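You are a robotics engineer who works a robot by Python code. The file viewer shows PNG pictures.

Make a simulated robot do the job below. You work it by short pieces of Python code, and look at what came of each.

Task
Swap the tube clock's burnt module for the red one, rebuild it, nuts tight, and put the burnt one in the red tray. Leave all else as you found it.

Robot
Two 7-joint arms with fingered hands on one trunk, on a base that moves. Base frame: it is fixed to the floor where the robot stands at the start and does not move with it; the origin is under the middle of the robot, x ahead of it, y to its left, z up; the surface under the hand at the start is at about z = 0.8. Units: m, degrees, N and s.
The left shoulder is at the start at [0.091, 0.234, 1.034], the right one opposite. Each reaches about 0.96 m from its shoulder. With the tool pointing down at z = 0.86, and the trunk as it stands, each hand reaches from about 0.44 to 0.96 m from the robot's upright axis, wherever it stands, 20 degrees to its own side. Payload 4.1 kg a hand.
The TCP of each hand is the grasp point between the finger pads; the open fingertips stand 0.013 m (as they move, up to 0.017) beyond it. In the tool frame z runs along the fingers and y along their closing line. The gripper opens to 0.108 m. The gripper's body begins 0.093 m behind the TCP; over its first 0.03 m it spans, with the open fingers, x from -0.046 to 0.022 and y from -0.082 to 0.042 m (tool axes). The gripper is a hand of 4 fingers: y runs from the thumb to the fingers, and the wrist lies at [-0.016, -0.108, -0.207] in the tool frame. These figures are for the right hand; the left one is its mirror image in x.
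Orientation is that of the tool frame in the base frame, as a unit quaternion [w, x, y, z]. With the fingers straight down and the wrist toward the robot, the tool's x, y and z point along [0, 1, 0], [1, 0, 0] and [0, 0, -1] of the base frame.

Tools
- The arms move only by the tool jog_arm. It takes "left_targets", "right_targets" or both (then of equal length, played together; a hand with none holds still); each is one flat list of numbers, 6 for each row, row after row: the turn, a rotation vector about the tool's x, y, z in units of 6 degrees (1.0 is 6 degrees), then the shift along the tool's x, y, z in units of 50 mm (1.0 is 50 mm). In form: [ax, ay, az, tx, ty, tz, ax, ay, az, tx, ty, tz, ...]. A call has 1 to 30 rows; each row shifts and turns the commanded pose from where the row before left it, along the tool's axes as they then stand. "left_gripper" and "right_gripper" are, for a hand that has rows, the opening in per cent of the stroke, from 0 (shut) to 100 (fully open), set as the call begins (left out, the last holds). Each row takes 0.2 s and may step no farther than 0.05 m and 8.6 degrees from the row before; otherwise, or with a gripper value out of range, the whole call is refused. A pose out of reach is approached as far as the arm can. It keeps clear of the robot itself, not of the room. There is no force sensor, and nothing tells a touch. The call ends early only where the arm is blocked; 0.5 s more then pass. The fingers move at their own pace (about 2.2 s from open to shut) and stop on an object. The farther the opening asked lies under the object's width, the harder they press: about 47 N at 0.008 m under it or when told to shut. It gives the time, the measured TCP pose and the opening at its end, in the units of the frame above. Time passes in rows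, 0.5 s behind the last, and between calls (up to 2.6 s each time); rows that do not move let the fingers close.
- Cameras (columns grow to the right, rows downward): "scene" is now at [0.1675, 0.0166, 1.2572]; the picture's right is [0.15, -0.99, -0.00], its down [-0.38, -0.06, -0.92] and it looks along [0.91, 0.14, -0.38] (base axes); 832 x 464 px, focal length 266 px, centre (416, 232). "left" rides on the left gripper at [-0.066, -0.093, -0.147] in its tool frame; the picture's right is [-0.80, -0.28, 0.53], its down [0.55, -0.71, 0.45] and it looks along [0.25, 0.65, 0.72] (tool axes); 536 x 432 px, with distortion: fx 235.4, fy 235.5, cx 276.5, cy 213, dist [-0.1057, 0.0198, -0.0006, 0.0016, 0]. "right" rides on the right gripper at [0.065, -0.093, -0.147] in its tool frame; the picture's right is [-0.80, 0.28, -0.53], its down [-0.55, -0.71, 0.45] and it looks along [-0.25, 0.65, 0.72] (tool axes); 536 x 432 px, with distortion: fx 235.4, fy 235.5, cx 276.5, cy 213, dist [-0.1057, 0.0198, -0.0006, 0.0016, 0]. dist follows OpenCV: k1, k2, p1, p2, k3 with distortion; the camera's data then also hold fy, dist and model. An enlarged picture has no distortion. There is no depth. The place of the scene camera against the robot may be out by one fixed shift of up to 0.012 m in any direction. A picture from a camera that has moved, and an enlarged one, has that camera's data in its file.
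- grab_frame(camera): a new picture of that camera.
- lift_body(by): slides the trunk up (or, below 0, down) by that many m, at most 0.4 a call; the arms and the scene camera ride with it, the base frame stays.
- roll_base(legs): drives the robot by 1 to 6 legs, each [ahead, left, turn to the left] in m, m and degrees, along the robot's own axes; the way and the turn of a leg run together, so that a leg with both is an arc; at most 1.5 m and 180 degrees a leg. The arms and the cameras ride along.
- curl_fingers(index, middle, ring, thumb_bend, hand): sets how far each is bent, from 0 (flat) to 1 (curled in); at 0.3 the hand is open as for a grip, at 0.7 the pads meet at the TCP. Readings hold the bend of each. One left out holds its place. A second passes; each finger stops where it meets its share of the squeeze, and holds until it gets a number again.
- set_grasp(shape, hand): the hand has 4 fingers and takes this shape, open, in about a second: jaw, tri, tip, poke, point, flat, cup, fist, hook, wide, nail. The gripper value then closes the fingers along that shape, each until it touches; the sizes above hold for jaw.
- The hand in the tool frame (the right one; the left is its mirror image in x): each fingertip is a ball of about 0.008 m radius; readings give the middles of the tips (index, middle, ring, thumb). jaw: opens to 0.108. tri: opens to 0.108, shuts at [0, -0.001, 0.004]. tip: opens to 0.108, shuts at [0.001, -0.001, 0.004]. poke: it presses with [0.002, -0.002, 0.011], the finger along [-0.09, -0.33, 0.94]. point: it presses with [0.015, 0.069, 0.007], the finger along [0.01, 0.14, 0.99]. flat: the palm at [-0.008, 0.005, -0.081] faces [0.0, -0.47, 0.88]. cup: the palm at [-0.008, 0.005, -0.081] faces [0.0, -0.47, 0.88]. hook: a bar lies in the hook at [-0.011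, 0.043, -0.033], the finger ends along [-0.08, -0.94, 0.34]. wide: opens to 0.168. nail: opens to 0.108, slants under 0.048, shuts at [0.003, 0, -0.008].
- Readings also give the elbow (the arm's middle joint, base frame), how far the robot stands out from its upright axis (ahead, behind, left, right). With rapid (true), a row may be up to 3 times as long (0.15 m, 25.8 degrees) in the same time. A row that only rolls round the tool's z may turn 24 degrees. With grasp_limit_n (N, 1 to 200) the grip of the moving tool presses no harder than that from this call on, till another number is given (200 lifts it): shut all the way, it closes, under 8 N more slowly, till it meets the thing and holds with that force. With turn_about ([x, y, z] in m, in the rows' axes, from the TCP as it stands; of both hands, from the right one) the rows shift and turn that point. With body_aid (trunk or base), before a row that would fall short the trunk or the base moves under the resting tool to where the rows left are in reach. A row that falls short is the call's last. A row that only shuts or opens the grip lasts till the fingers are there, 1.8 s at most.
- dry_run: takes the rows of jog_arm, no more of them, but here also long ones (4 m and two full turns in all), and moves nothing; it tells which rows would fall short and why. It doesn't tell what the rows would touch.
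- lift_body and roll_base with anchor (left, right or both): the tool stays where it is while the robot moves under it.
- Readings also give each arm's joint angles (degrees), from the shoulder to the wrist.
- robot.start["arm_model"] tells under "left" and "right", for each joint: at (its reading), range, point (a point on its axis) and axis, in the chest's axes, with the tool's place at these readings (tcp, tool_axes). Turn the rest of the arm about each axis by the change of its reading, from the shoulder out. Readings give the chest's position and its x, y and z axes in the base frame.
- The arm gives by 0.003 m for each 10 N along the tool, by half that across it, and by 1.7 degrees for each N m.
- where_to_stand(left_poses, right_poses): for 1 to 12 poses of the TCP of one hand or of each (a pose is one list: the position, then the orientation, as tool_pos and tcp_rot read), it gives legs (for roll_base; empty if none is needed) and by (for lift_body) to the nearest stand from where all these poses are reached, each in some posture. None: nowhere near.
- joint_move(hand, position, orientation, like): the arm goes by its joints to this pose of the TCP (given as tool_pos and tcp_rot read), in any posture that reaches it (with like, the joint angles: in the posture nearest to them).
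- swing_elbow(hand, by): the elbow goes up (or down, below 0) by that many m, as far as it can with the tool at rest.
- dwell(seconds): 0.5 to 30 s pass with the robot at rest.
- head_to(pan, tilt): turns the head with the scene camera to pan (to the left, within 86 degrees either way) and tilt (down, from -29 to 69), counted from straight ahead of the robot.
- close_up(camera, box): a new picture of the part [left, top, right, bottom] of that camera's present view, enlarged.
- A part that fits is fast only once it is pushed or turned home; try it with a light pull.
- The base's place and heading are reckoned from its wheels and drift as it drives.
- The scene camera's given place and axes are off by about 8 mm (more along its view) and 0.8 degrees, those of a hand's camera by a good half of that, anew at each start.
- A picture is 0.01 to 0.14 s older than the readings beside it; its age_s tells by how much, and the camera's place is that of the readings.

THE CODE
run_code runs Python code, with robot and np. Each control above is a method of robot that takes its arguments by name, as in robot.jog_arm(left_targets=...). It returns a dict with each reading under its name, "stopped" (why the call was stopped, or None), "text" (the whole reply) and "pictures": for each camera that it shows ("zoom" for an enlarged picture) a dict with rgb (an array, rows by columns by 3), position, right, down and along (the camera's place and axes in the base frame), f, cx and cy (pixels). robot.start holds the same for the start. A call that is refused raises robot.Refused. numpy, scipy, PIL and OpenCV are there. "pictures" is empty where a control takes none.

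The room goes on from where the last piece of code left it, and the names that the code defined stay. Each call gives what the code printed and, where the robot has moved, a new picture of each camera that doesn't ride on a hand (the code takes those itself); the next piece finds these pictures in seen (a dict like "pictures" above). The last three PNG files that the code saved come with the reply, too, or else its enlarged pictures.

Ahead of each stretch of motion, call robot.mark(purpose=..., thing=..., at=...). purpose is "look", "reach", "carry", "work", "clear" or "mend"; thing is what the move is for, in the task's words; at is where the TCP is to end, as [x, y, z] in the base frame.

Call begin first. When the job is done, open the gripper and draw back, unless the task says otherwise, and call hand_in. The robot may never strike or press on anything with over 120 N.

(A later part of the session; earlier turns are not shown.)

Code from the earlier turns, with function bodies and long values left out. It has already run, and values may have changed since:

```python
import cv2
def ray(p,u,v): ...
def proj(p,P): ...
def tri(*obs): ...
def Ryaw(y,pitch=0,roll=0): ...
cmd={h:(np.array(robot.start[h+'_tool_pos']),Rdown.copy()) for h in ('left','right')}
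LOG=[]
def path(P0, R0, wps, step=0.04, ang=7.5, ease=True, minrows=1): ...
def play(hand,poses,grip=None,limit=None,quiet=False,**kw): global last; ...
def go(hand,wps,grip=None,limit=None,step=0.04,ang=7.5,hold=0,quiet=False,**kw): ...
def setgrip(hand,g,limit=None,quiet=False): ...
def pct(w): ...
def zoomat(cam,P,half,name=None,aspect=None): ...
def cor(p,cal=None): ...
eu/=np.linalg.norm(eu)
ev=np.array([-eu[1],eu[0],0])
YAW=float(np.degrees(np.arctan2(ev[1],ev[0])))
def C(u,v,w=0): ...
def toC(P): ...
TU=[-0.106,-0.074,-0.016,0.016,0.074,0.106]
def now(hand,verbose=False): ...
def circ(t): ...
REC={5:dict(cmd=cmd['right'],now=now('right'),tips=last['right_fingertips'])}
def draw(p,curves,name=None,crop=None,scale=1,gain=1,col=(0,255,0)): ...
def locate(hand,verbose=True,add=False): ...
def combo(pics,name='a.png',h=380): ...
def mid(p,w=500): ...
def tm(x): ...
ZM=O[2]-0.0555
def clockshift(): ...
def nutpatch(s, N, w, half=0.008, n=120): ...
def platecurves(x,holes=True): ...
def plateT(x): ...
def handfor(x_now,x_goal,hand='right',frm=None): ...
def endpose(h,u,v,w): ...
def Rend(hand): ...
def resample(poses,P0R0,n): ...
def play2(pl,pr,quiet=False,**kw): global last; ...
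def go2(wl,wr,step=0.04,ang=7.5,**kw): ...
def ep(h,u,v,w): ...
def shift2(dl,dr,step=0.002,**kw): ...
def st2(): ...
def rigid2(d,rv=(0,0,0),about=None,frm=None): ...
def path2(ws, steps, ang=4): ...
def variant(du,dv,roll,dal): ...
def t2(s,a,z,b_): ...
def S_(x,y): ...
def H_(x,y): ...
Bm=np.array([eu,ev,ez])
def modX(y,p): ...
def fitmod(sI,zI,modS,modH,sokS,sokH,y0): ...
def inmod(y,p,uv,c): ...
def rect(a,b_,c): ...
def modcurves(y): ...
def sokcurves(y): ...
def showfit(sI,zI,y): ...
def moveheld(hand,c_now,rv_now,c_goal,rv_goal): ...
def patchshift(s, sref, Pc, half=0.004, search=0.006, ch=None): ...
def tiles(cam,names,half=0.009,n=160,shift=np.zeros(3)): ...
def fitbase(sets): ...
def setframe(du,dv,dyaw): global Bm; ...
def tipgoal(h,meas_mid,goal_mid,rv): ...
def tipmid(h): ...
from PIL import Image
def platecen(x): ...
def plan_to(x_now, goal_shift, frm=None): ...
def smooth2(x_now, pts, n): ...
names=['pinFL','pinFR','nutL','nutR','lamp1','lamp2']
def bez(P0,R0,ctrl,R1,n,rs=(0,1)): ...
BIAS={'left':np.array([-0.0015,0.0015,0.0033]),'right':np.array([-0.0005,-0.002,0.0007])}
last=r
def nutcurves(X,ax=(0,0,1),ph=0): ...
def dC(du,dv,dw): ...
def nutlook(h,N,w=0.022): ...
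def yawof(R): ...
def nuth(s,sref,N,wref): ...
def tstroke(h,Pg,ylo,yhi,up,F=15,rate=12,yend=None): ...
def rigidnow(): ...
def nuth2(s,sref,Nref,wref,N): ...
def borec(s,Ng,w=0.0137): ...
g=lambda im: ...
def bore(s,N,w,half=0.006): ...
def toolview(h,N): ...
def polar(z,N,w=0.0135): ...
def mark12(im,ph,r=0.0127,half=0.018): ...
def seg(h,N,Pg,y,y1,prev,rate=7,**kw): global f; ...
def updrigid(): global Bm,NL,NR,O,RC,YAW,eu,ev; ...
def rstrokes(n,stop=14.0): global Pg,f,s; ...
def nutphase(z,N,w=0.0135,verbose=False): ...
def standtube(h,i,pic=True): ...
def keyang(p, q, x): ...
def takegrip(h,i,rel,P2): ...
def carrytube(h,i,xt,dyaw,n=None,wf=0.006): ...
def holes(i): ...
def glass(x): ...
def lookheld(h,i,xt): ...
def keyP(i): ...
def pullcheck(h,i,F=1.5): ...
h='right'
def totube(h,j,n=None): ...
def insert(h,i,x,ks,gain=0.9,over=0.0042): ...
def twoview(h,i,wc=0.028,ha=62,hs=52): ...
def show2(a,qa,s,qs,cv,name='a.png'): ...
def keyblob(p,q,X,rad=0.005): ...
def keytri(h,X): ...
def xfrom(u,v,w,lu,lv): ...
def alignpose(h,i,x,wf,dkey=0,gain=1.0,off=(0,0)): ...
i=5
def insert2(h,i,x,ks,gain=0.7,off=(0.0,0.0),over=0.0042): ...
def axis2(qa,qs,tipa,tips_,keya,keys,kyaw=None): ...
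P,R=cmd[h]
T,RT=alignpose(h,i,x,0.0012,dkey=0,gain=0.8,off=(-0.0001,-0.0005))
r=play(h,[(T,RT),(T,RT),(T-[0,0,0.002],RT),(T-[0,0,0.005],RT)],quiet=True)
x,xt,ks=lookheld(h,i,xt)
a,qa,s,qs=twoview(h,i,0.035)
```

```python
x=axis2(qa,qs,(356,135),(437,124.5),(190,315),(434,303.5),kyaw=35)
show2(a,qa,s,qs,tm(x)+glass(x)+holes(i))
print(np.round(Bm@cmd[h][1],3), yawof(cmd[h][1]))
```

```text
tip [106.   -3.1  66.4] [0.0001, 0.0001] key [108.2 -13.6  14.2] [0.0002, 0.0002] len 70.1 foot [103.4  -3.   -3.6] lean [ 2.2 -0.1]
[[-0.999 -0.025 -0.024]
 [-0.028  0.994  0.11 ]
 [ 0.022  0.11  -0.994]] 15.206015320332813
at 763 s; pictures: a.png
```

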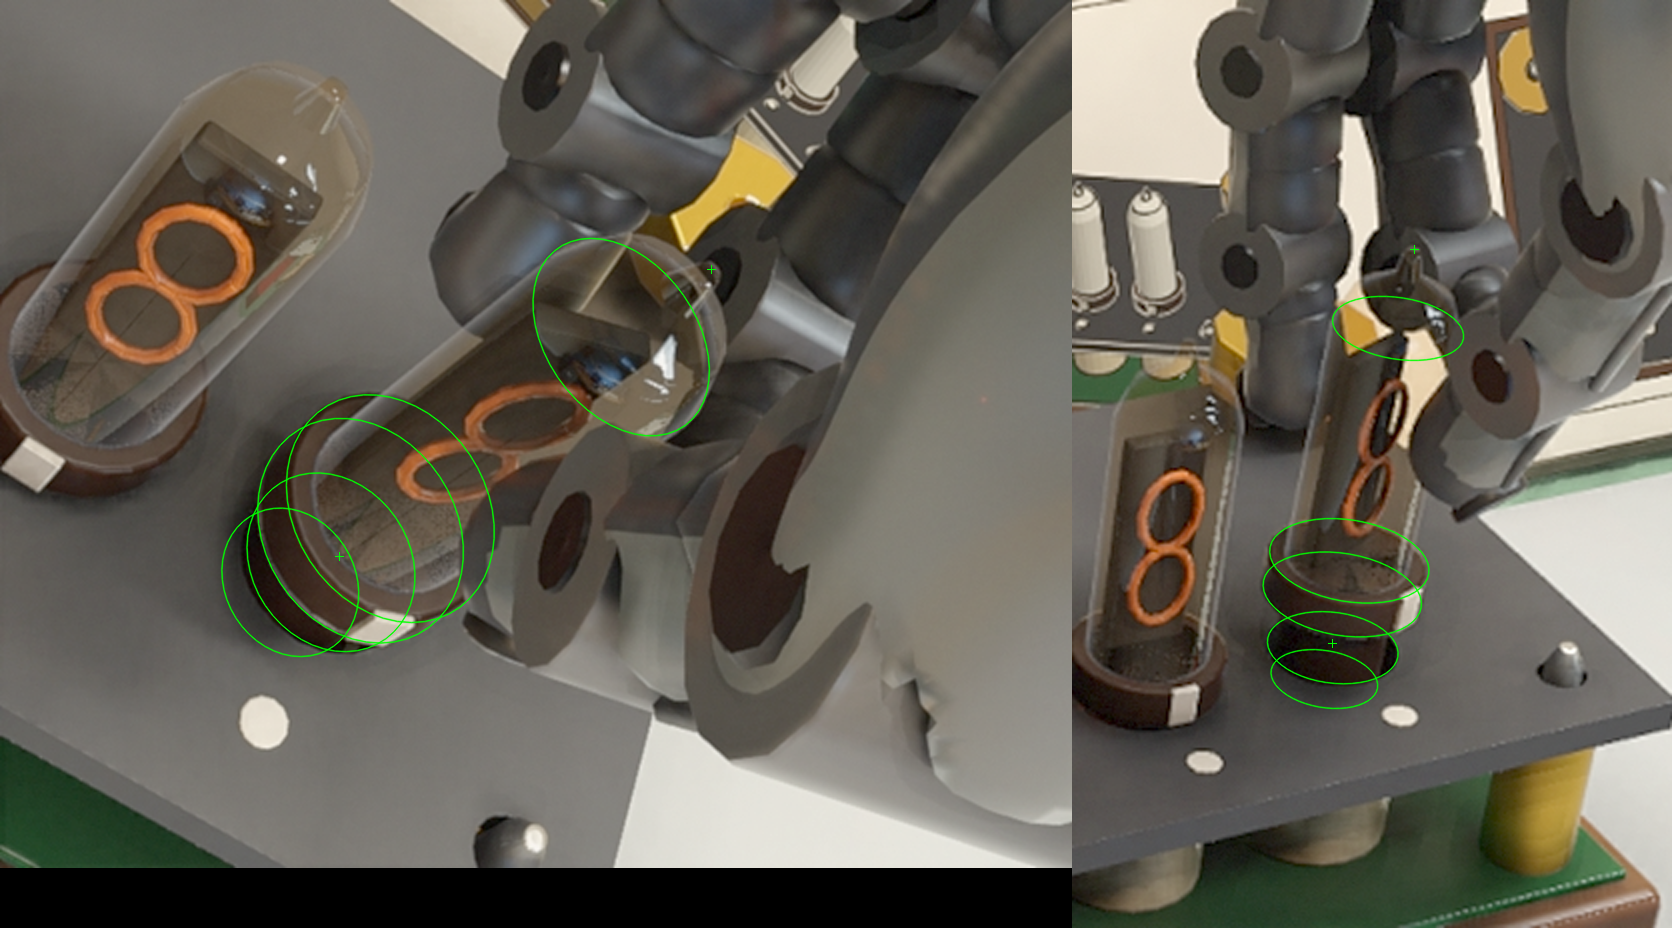

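```python
x=xfrom(104.2,-2.0,-3.7,1.4,-0.9)
T,RT=alignpose(h,i,x,-0.0037,dkey=-23,gain=1.0,off=(0.0003,0.0))
ps=path(*cmd[h],[(T,RT)],0.003,8,ease=False)+[(T,RT),(T-[0,0,0.002],RT),(T-[0,0,0.005],RT)]
r=play(h,ps,quiet=True); print(circ(r[h+'_fingertips']),r[h+'_fingertips'])
P2,R2=locate(h)
a,qa,s,qs=twoview(h,i,0.032); xi=xfrom(106,0,-8.7,0,0); show2(a,qa,s,qs,tm(xi)[1:]+glass(xi))
```

```text
(array([0.0035, 0.0042]), np.float64(0.015651256501751715)) [[0.0167, 0.0126, 0.0043], [-0.0103, -0.0032, -0.0011], [-0.0266, -0.0039, -0.0712], [0.0015, -0.0113, 0.0028]]
locate right [2, 3, 4, 5] corr [ 0.7  0.5 -0.4] [ 0.   -0.01  0.03] res 0.3 C [112.6  -4.   31.9] vs cmd [ 0.4 -3.7  0.9]
at 764 s; pictures: scene, a.png
```

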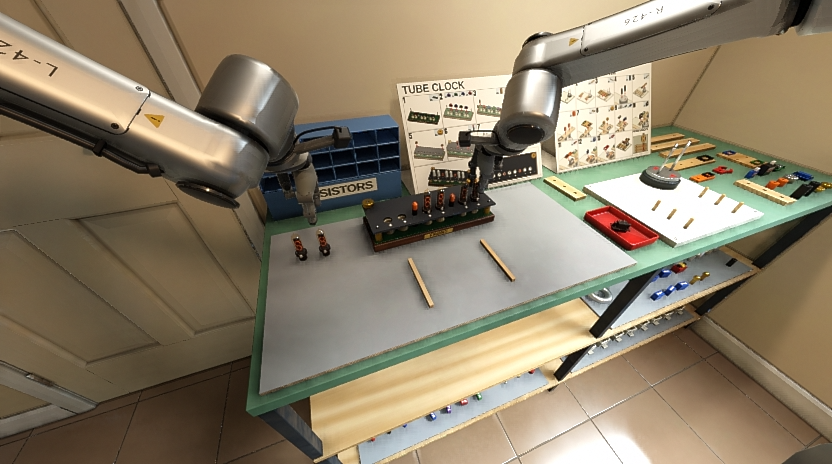

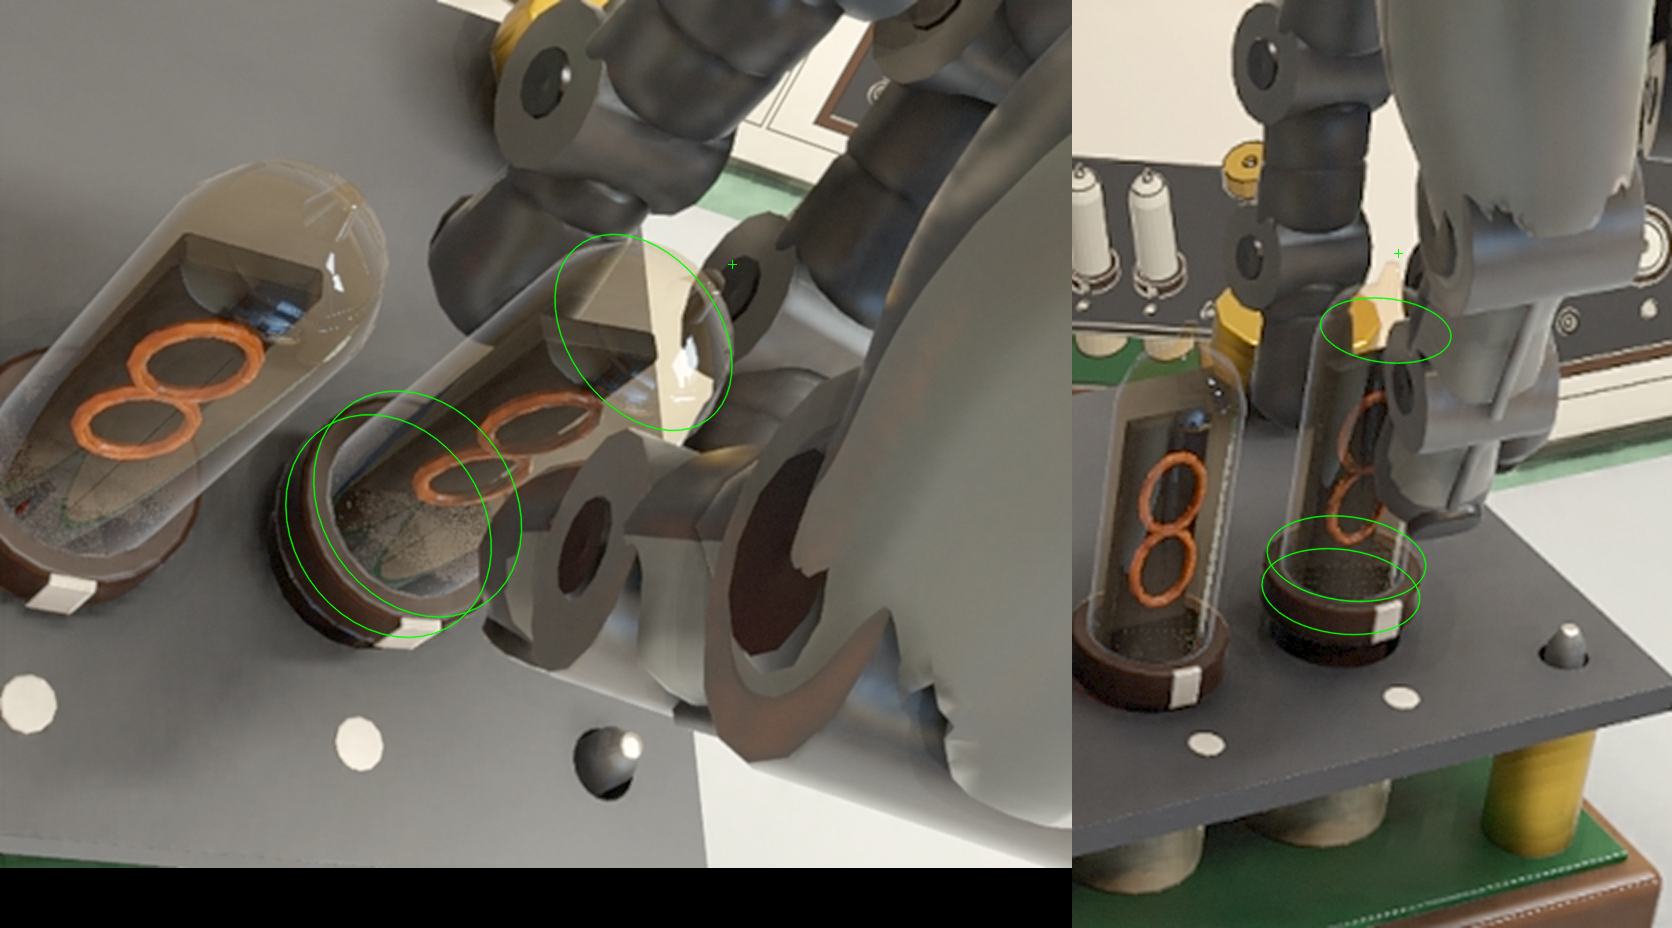

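```python
P,R=cmd[h]; bias_=np.array([0.0012,-0.0034,0.001]); G=C(TU[i],-0.0003,0.030)-bias_
robot.mark(purpose='mend',thing='fresh grip on tube 6',at=[float(a) for a in G])
ps=[(P,R)]*3+path(P,R,[(G,Ryaw(YAW-6))],0.003,3,ease=False)
r=play(h,ps,grip=pct(0.035),quiet=True); P2,R2=locate(h); print(r[h+'_fingertips'])
a,qa,s,qs=twoview(h,i,0.03); xi=xfrom(106,0,-10,0,0); show2(a,qa,s,qs,tm(xi)[1:]+glass(xi))
K,res=keytri(h,C(TU[i],-0.011,0.007)); print('key',np.round(toC(K)*1000,1),res)
```

```text
locate right [1, 2, 3, 4, 5] corr [ 0.7 -0.2 -0.4] [-0.01 -0.01 -0.02] res 0.2 C [105.9   0.1  31.2] vs cmd [ 1.6 -3.2  2.2]
[[0.009, 0.0247, 0.0051], [-0.0091, 0.0249, 0.004], [-0.0268, -0.0068, -0.0596], [-0.001, -0.0258, 0.0036]]
key [107.6  -9.7   4.3] [0.0001, 0.0001]
at 768 s; pictures: scene, a.png
```

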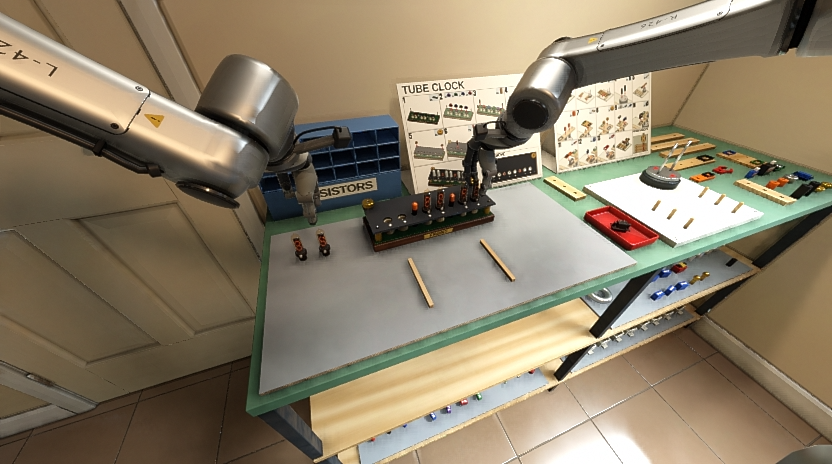

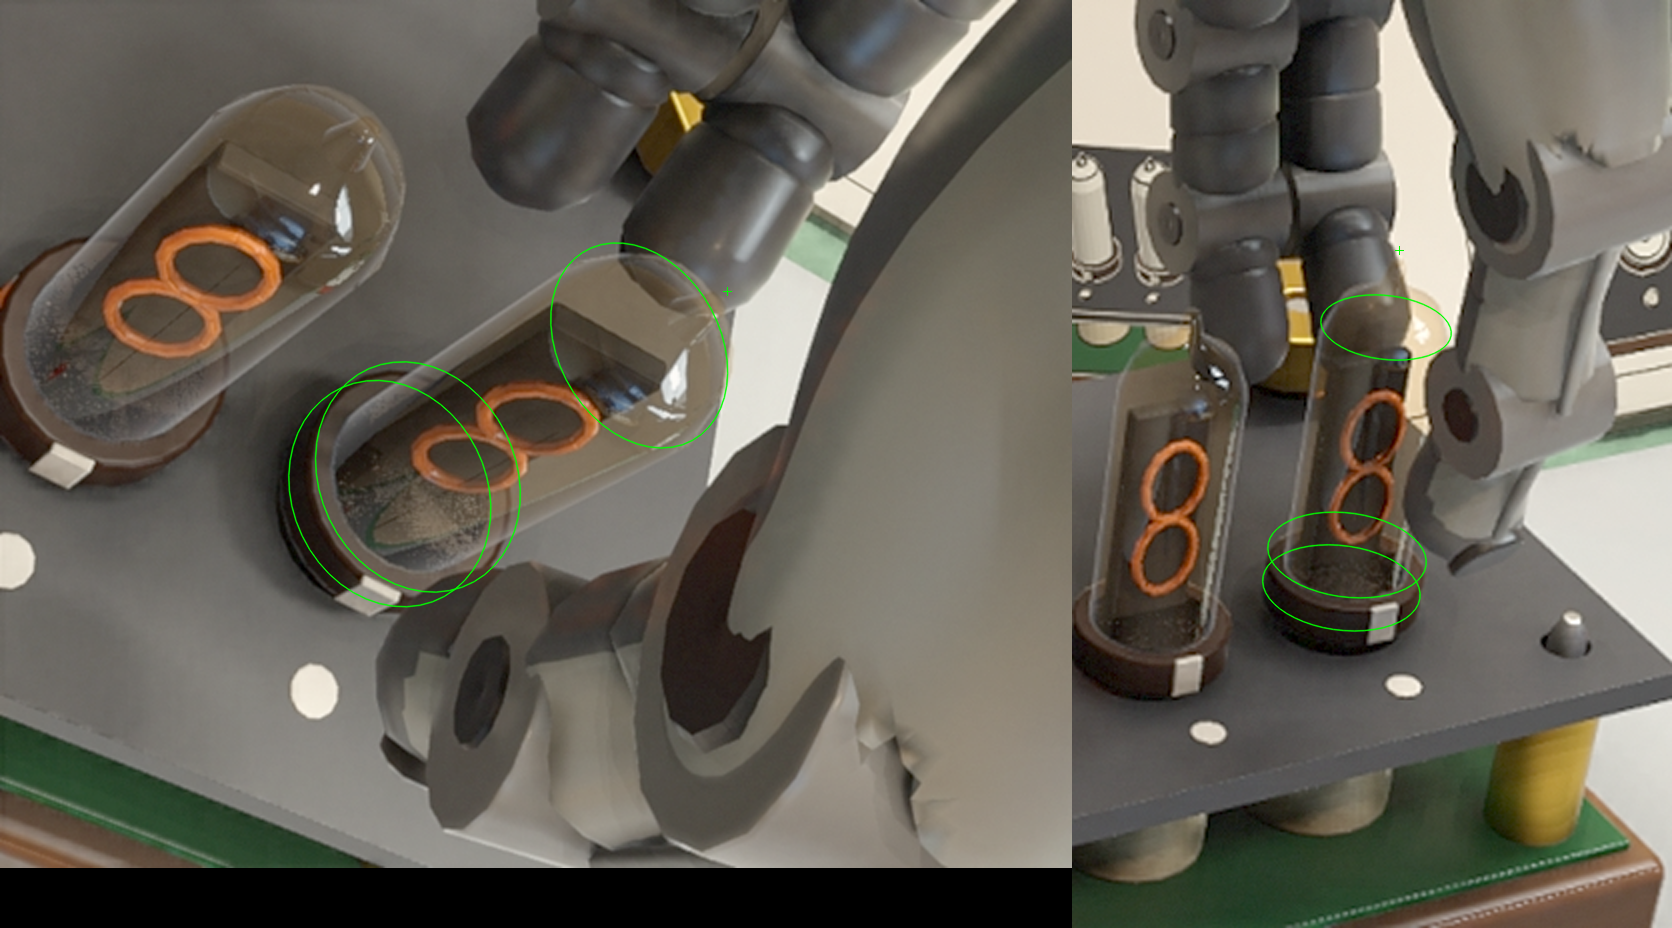

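```python
def keyw(j,w=0.005):
    # height (mm) and turn of tube j's key from the scene camera, for a tube on its socket's axis
    s=zoomat('scene',C(TU[j],-0.011,w),24); q=cor(s); uv=keyblob(s,q,C(TU[j],-0.011,w),0.0048)
    o,d=ray(q,*uv); oc,dc=toC(o),Bm@d; oc=oc-[TU[j],0,0]
    A=dc[:2]@dc[:2]; B=2*oc[:2]@dc[:2]; C_=oc[:2]@oc[:2]-0.0115**2; t=(-B-np.sqrt(B*B-4*A*C_))/(2*A); X=oc+t*dc
    return round(X[2]*1000,2),round(float(np.degrees(np.arctan2(X[0],-X[1]))),1)
print([keyw(j) for j in (2,3,4)],keyw(5,0.007))
r=setgrip(h,0,limit=20,quiet=True); c=circ(r[h+'_fingertips']); print(c,r[h+'_fingertips']); k5=keyw(5,0.007); print(k5)
robot.mark(purpose='work',thing='press tube 6 home',at=[float(a) for a in C(TU[i],0,0.028)])
P,R=cmd[h]; r=go(h,[(P+dC(0,0,-2.8-4.2),R)],step=0.0025,quiet=True); print(circ(r[h+'_fingertips']),r[h+'_fingertips']); locate(h)
print([keyw(j) for j in (2,3,4,5)])
a,qa,s,qs=twoview(h,i,0.03); xi=xfrom(106,0,-14,0,0); show2(a,qa,s,qs,tm(xi)[1:]+glass(xi))
```

```text
[(np.float64(4.78), 2.6), (np.float64(4.69), 2.1), (np.float64(4.95), 0.9)] (np.float64(5.8), 0.1)
(array([-0.0016,  0.0005]), np.float64(0.015135661186669716)) [[0.0105, 0.0096, 0.0041], [-0.0096, 0.0134, 0.0039], [-0.027, -0.0071, -0.0607], [0.0001, -0.0145, 0.0028]]
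(np.float64(5.55), 8.3)
(array([-0.0006,  0.001 ]), np.float64(0.014334597937112977)) [[0.0116, 0.0085, 0.0033], [-0.0095, 0.0123, 0.0033], [-0.0269, -0.0048, -0.0709], [-0.0005, -0.0133, 0.0032]]
locate right [1, 2, 3, 4, 5] corr [-0.7 -0.2 -0.5] [-0.01  0.    0.03] res 0.3 C [104.9  -0.5  28.8] vs cmd [ 0.8 -2.4  6.8]
[(np.float64(4.83), 2.5), (np.float64(4.63), 2.1), (np.float64(4.67), 0.7), (np.float64(5.28), 1.5)]
at 771 s; pictures: scene, a.png
```

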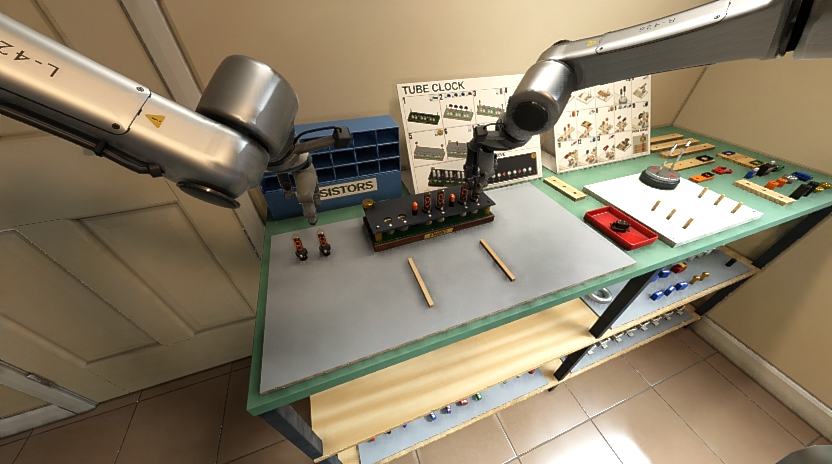

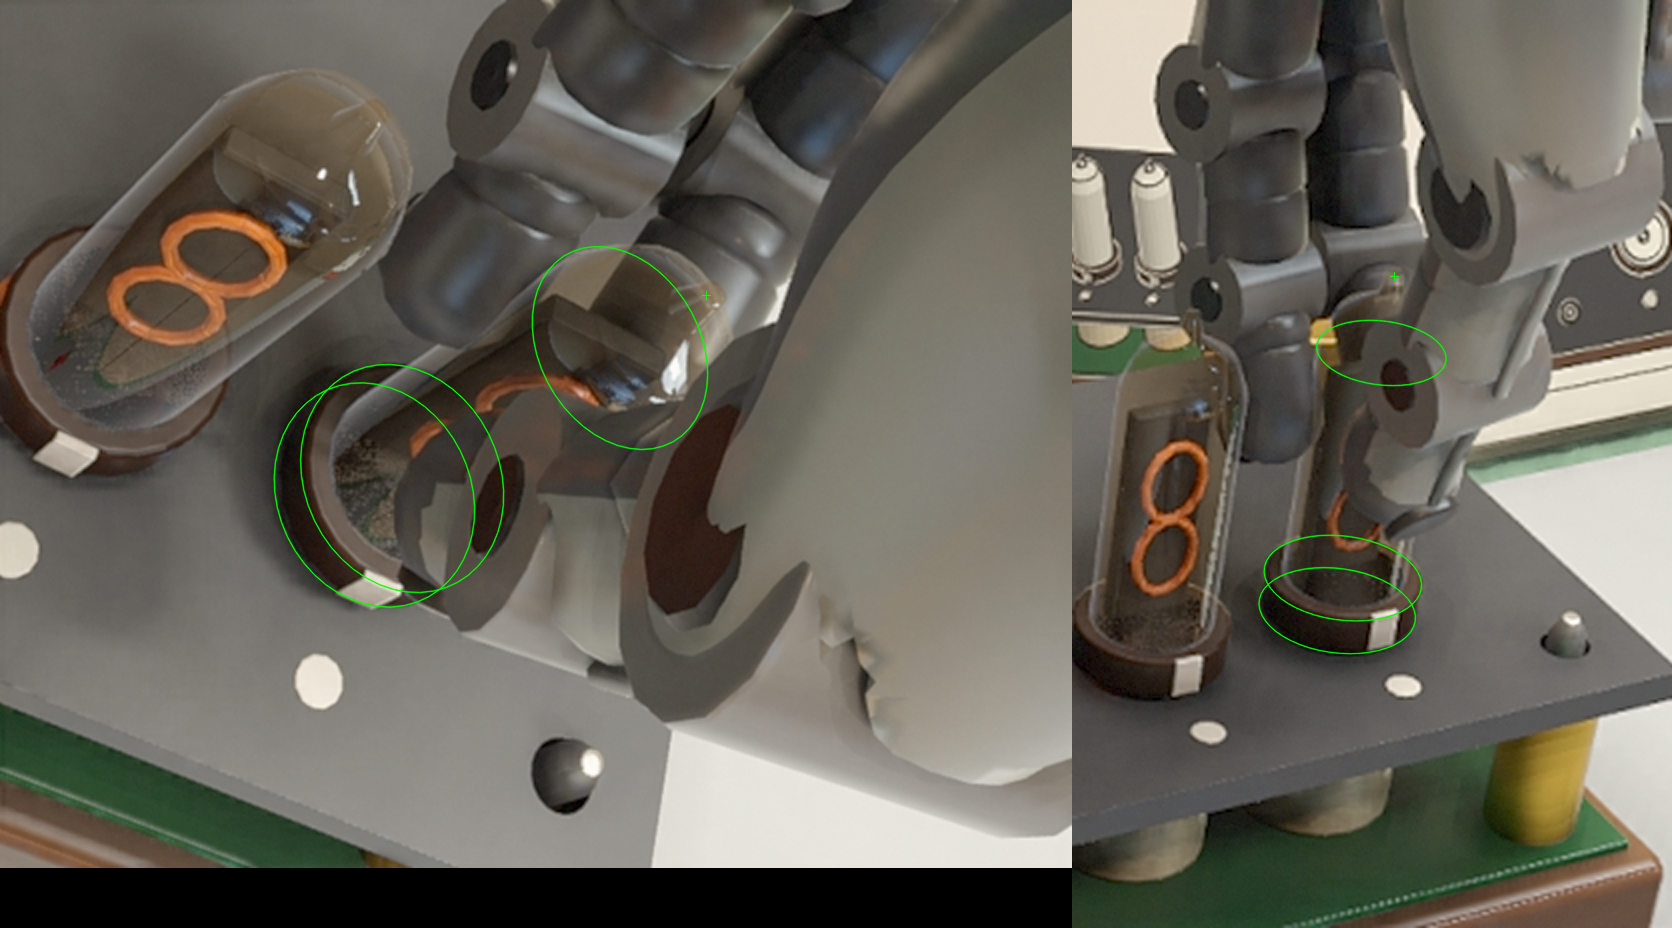

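```python
P,R=cmd[h]; cmd_press=P.copy()
def pullcheck(h,i,F=1.5,un=0.004):
    s0=zoomat('scene',keyP(i),20); P,R=cmd[h]
    robot.mark(purpose='work',thing='light pull on tube %d'%(i+1),at=[float(a) for a in P+[0,0,un+0.0055]])
    r=play(h,[(P+[0,0,d],R) for d in (un*0.5,un*0.88,un,un+0.002,un+0.004,un+0.0055)],grip=0,limit=F,quiet=True)
    c=circ(r[h+'_fingertips']); s1=zoomat('scene',keyP(i),20); P2,R2=locate(h,verbose=False)
    sh=patchshift(s1,s0,keyP(i),half=0.0035,search=0.007)
    print('pull: tube rose',sh,'grip',np.round(c[0]*1000,1),round(c[1]*1000,1),'TCP w',round(toC(P2)[2]*1000,1))
    z=zoomat(h,C(TU[i],0,0.02),50)
    return sh,s0,s1,z
sh,s0,s1,z=pullcheck(h,i,un=0.005)
print([keyw(j) for j in (2,3,4,5)])
combo([g(mid(s0,400)),g(mid(s1,400)),g(z['rgb'])],'b.png',h=464)
```

```text
pull: tube rose (0.0, 0.12, 0.99) grip [-3.5  0.5] 16.1 TCP w 33.8
[(np.float64(4.65), 2.4), (np.float64(4.67), 2.6), (np.float64(4.53), 0.9), (np.float64(5.35), 2.5)]
at 772 s; pictures: scene, b.png
```

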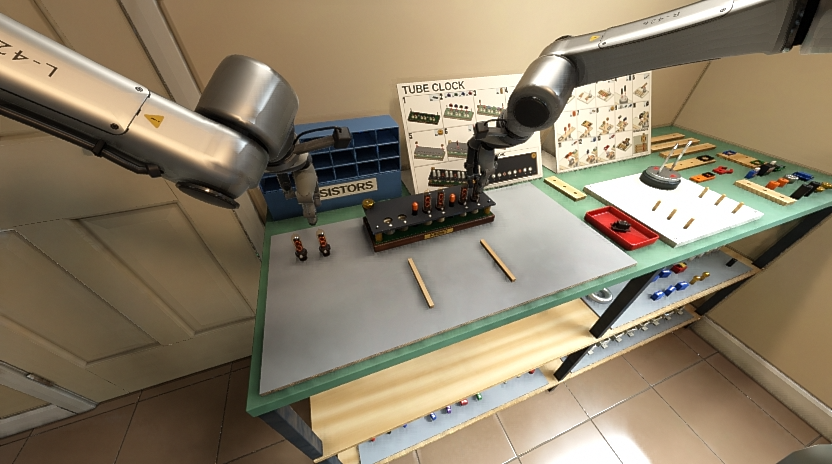

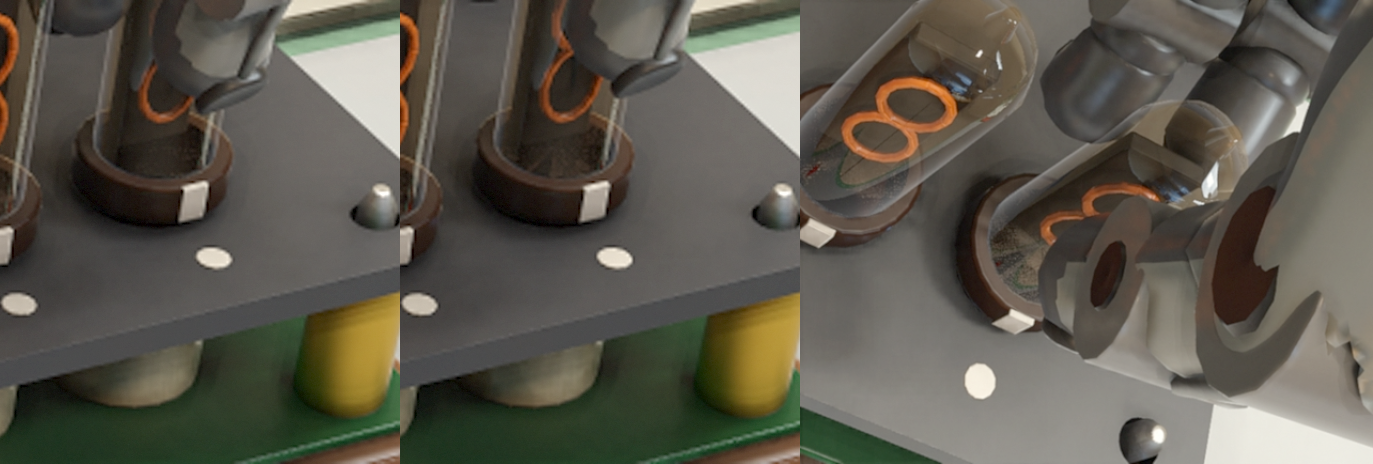

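```python
h='left'; i=1
x,P2,pp=standtube(h,i); print('key',keyang(pp[2],pp[3],x),keyang(pp[0],pp[1],x),yawof(cmd[h][1]),last['left_opening'])
for hh,c_,r in LOG:
    if hh=='left' and r['clock']<90 and r.get(hh+'_shape')=='tri': print(r['clock'],np.round(circ(r[hh+'_fingertips'])[0]*1000,1),round(circ(r[hh+'_fingertips'])[1]*1000,1))
```

```text
tube 1 foot [0.5759 0.1183 0.818 ] vs park cmd [-3.3 -0.7 -0.2] rel TCP [   0.7   -0.5 -108.6] TCP-cmd [-3.9 -0.2  4.7] [37, 80] 0.46
key (13.3, 113) (14.2, 134) 12.621277452810927 0.0356
43.6 [-0.7  0.4] 26.8
44.8 [-0.7  0.4] 26.8
45.2 [-0.7  0.4] 26.8
46.7 [-0.3  0.2] 13.9
48.6 [1.4 0.1] 13.9
51.5 [1.4 0.5] 13.7
53.1 [0.9 0.4] 26.5
56.6 [0.9 0.4] 26.5
58.5 [ 0.2 -0.7] 13.9
60.4 [-0.4 -0.4] 13.8
63.3 [-0.3 -1.1] 14.1
64.7 [-0.8  0.4] 26.1
66.0 [-0.8  0.8] 25.7
at 772 s; pictures: a.png
```

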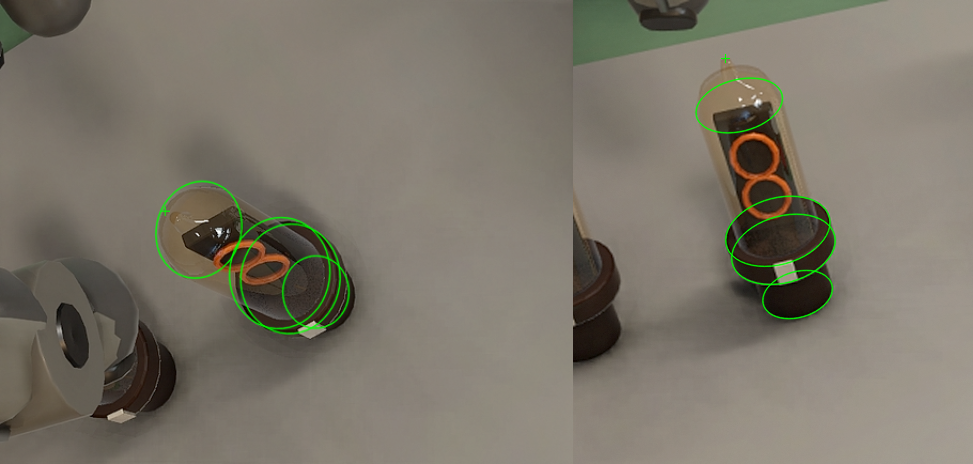

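```python
PR,RR=cmd['right']; HR=C(0.23,-0.07,0.10)
pr=[(PR,RR)]*2+bez(PR,RR,[np.r_[PR[:2],0.975],np.r_[PR[:2],0.99],HR],Ryaw(-5),10,rs=(0.3,1))
PL,RL=cmd['left']; T=PL+[-0.0008,-0.0008,ZM+0.0415-0.9262]
pl=path(PL,RL,[(np.r_[T[:2],PL[2]-0.015],RL,0.012),(T,RL,0.014)]); pl=[(PL,RL)]*(len(pr)-len(pl))+pl
print([np.round(toC(p[0])*1000).astype(int).tolist() for p in pr])
robot.mark(purpose='reach',thing='tube 2',at=[float(a) for a in T])
play2(pl,pr,quiet=True,right_gripper=pct(0.035))
def atgrip(h,i):
    P2,R2=now(h); c=REC[i]['park'][0]*[1,1,0]+[-0.003,0,ZM]
    a=zoomat(h,c+[0,0,0.03],62); qa=cor(a)
    ideal=np.r_[P2[:2],ZM,0,0]
    draw(a,tm(ideal)+glass(ideal),'a.png',gain=1.6,scale=2); print('TCP',P2,np.round((P2-cmd[h][0])*1000,1)); return a,qa,P2,R2
a,qa,P2,R2=atgrip(h,i)
print([keyw(j) for j in (2,3,4,5)])
s=zoomat('scene',C(0.05,0,0.025),60); Image.fromarray(g(s['rgb'])).save('b.png')
```

```text
[[102, -1, 32], [102, -1, 32], [102, -1, 43], [103, -1, 63], [108, -4, 87], [126, -13, 102], [147, -25, 106], [169, -37, 106], [191, -49, 104], [210, -59, 102], [223, -66, 101], [230, -70, 100]]
TCP [0.5755 0.119  0.8591] [-2.8  0.7  3.6]
[(np.float64(5.04), 2.4), (np.float64(5.26), 2.0), (np.float64(5.71), 0.8), (np.float64(6.53), 1.5)]
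at 776 s; pictures: scene, a.png, b.png
```

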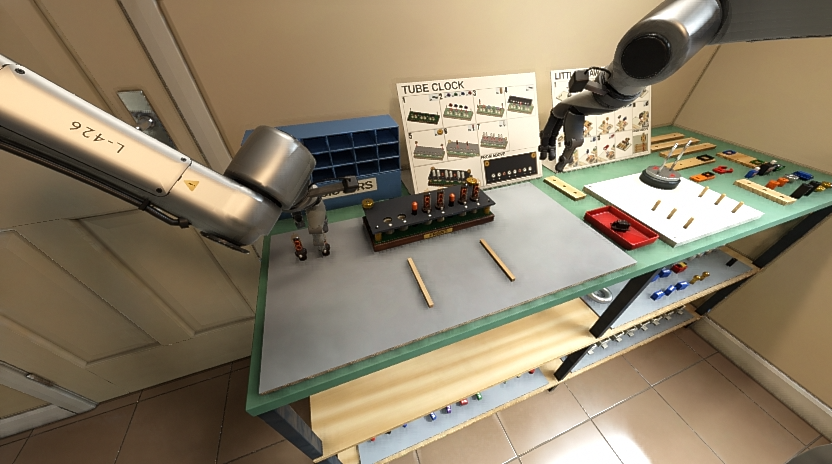

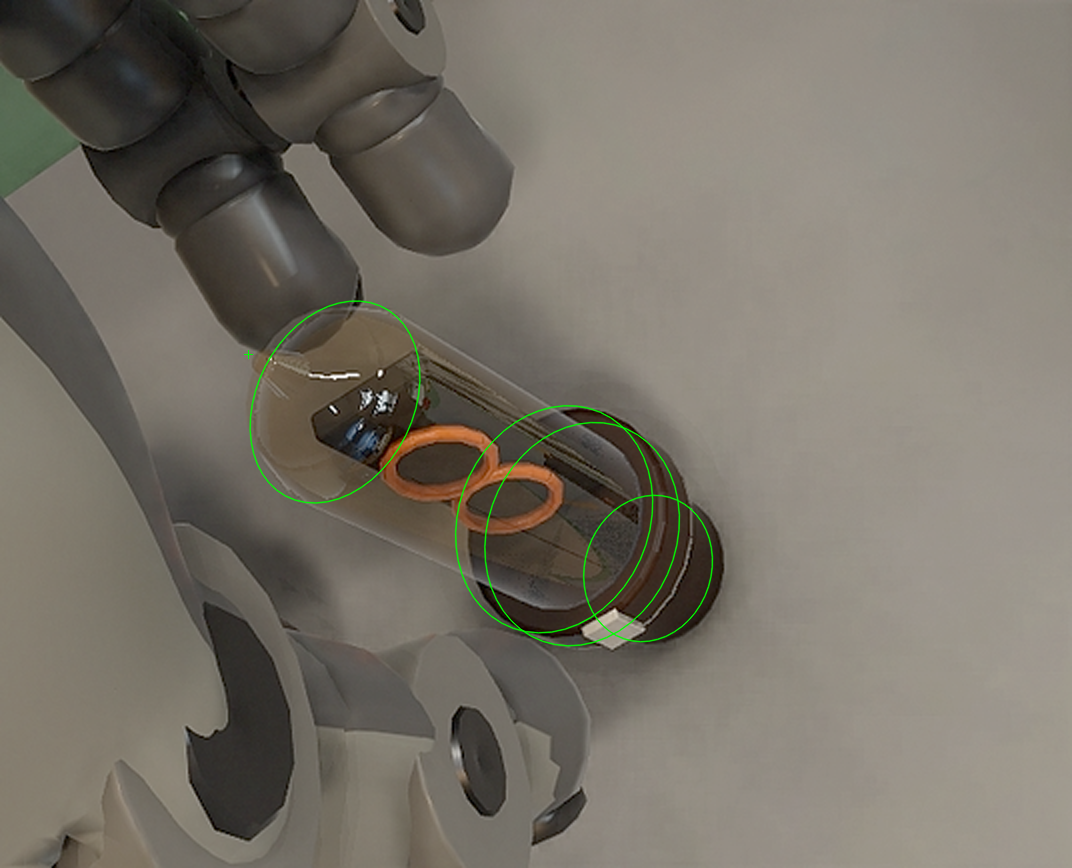

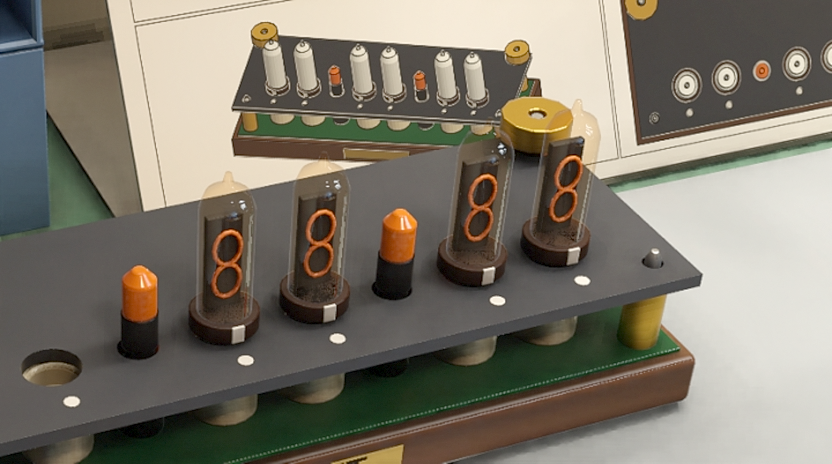

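```python
clockshift(); updrigid()
print([keyw(j) for j in (2,3,4,5)])
a_,zs=tiles('scene',names)
def keytiles(js,half=0.011):
    out=[]
    for j in js:
        s=zoomat('scene',keyP(j),20); im=g(nutpatch(s,keyP(j),0,half,240)).copy(); cv2.line(im,(0,120),(240,120),(0,255,0),1); out.append(im)
    return np.hstack(out)
kt=keytiles((2,3,4,5)); Image.fromarray(np.vstack([a_,kt])).resize((1440,600)).save('a.png')
```

```text
clock dots shift uv [(0, [0.1, -0.0]), (1, [0.0, 0.0]), (2, [0.0, -0.0]), (3, [0.0, -0.1]), (4, [0.0, 0.0]), (5, [-0.0, 0.0])]
clock moved [ 0.03 -0.    0.  ] 0.01
[(np.float64(5.04), 2.2), (np.float64(5.24), 1.8), (np.float64(5.67), 0.7), (np.float64(6.5), 1.4)]
at 776 s; pictures: a.png
```

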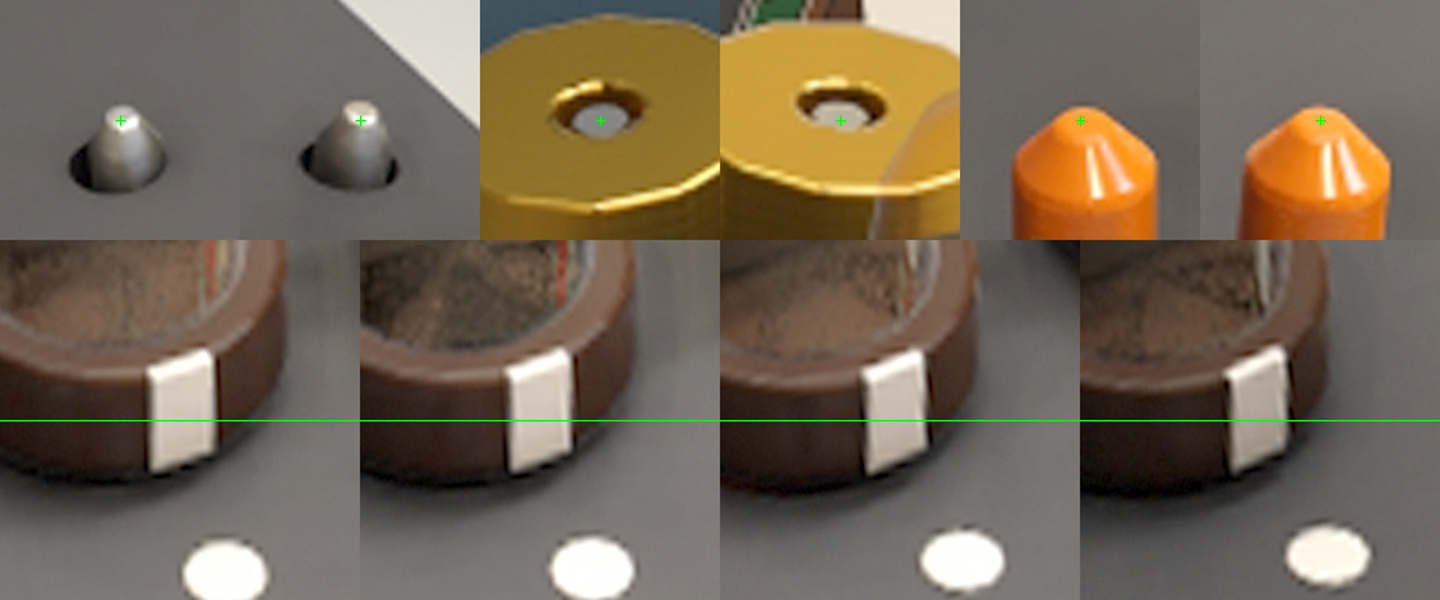

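```python
def keyblob(p,q,X,rad=0.005):
    uv=proj(q,X); k=q['f']/((X-q['position'])@q['along']); r=int(rad*k*1.5)+3
    x0,y0=max(0,int(uv[0])-r),max(0,int(uv[1])-r); s_=p['rgb'].min(2)[y0:int(uv[1])+r,x0:int(uv[0])+r].astype(float)
    best=None
    for t in np.arange(70,170,10):
        n,lab,st,cen=cv2.connectedComponentsWithStats((s_>t).astype(np.uint8))
        for j in range(1,n):
            A=st[j,4]/k**2*1e6; d=np.linalg.norm(cen[j]+[x0,y0]-uv)/k
            edge=st[j,0]==0 or st[j,1]==0 or st[j,0]+st[j,2]>=s_.shape[1] or st[j,1]+st[j,3]>=s_.shape[0]
            if 9<A<30 and d<rad and not edge and (best is None): best=cen[j]+[x0,y0]+0.5
        if best is not None and t>=90: break
        if t<90: keep=best; best=None
    return best if best is not None else uv
print([keyw(j) for j in (2,3,4,5)])
h='left'; i=1
r=setgrip(h,0,limit=20,quiet=True); c=circ(r[h+'_fingertips']); print('grip',np.round(c[0]*1000,1),round(c[1]*1000,1),r[h+'_fingertips'])
assert 0.0128<c[1]<0.016 and abs(c[0][0])<0.003
BIAS['left']=np.array([-0.0028,0.0008,0.0038])
ps=carrytube(h,i,np.array([-0.0005,-0.0015,0.0413]),-1.0,wf=0.0055)
robot.mark(purpose='carry',thing='tube 2',at=[float(a) for a in C(TU[i],0,0.027)])
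r=play(h,ps,quiet=True); print(circ(r[h+'_fingertips']))
x,xt,ks=lookheld(h,i,np.array([-0.0005,-0.0015,0.0413]))
```

```text
[(np.float64(4.41), 2.2), (np.float64(4.47), 1.7), (np.float64(4.6), 0.3), (np.float64(4.74), 1.5)]
grip [-2.2 -0.6] 14.4 [[-0.0111, 0.0108, 0.005], [0.01, 0.0071, 0.0043], [0.0273, -0.0062, -0.0697], [-0.0002, -0.0149, 0.0027]]
[[-246, 1, -45], [-246, 1, -22], [-243, 0, 5], [-234, -1, 32], [-215, -2, 52], [-190, -4, 64], [-163, -6, 69], [-135, -7, 70], [-108, -6, 66], [-84, -4, 52], [-75, -1, 31], [-74, 0, 14], [-74, 0, 5]]
(array([-0.002 ,  0.0008]), np.float64(0.014159125321559045))
locate left [0, 1, 2, 3, 4, 5] corr [-0.4 -0.4  0.9] [ 0.03  0.02 -0.06] res 0.4 C [-75.4   2.7  47.3] vs cmd [-1.9  2.   4.3]
tube foot [ 0.6148 -0.0481  0.8783] C [-74.9   0.5   4.7] lean uv [1.  3.6] tool [-0.4 -2.3 42.6] [54, 81] 0.49
key ((15.4, 147), (14.7, 181)) YAW 13.8
at 782 s; pictures: scene, a.png
```

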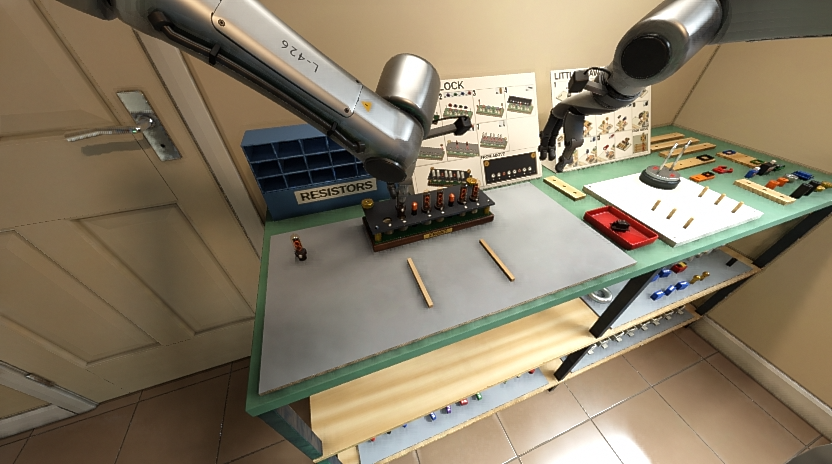

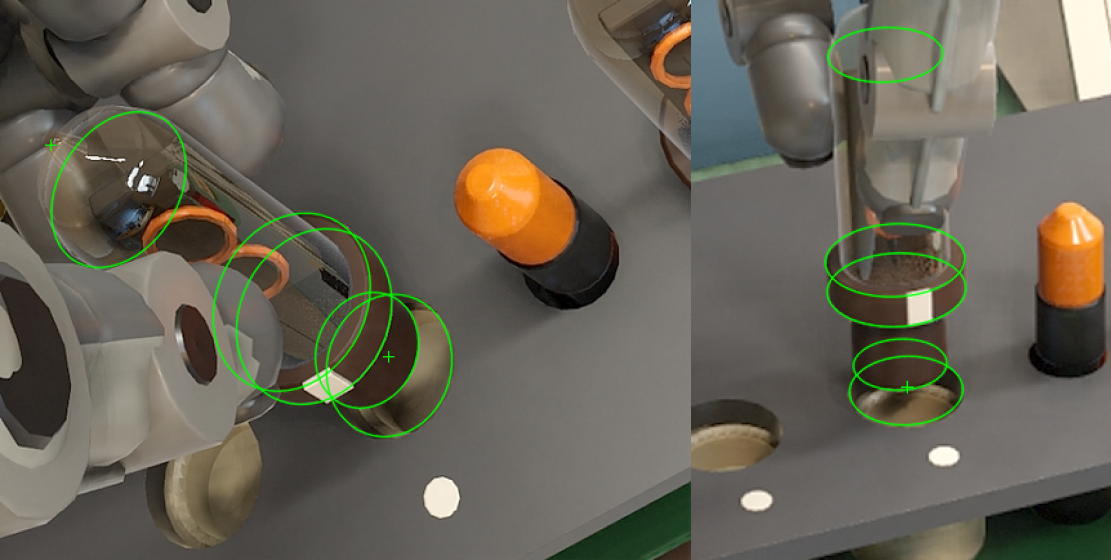

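```python
T,RT=alignpose(h,i,x,0.0012,dkey=YAW+1.0-np.mean([k[0] for k in ks]),gain=1.05,off=(0.0,-0.0002))
robot.mark(purpose='work',thing='press tube 2 home',at=[float(a) for a in C(TU[i],0,0.028)])
ps=path(*cmd[h],[(T,RT)],0.002,2.0,ease=False,minrows=2)+[(T-[0,0,0.0015],RT),(T-[0,0,0.0042],RT)]
r=play(h,ps,quiet=True); print(circ(r[h+'_fingertips']),r[h+'_fingertips']); locate(h)
K,res=keytri(h,C(TU[i],-0.011,0.015)); print('key',np.round(toC(K)*1000,1),res)
for j in (2,3): K2,res=keytri(h,C(TU[j],-0.011,0.0045)); print('ref',j,np.round(toC(K2)*1000,1),res)
a,qa,s,qs=twoview(h,i,0.035); xi=xfrom(TU[i]*1000,0,toC(K)[2]*1000-18.2,0,0); show2(a,qa,s,qs,tm(xi)[1:]+glass(xi))
```

```text
(array([-0.0018,  0.0007]), np.float64(0.014007895629750926)) [[-0.0124, 0.0098, 0.005], [0.0099, 0.0084, 0.0034], [0.0272, -0.0039, -0.0705], [-0.0007, -0.0133, 0.0036]]
locate left [0, 1, 2, 3, 4, 5] corr [-0.2 -0.8  1. ] [-0.01  0.    0.02] res 0.3 C [-75.1  -0.7  39.5] vs cmd [-1.8  1.9  4.2]
key [-73.8 -11.7  15.1] [0.0001, 0.0001]
ref 2 [-15.7 -11.6   4.6] [0.0001, 0.0001]
ref 3 [ 16.5 -11.2   4.3] [0.0001, 0.0001]
at 783 s; pictures: scene, a.png
```

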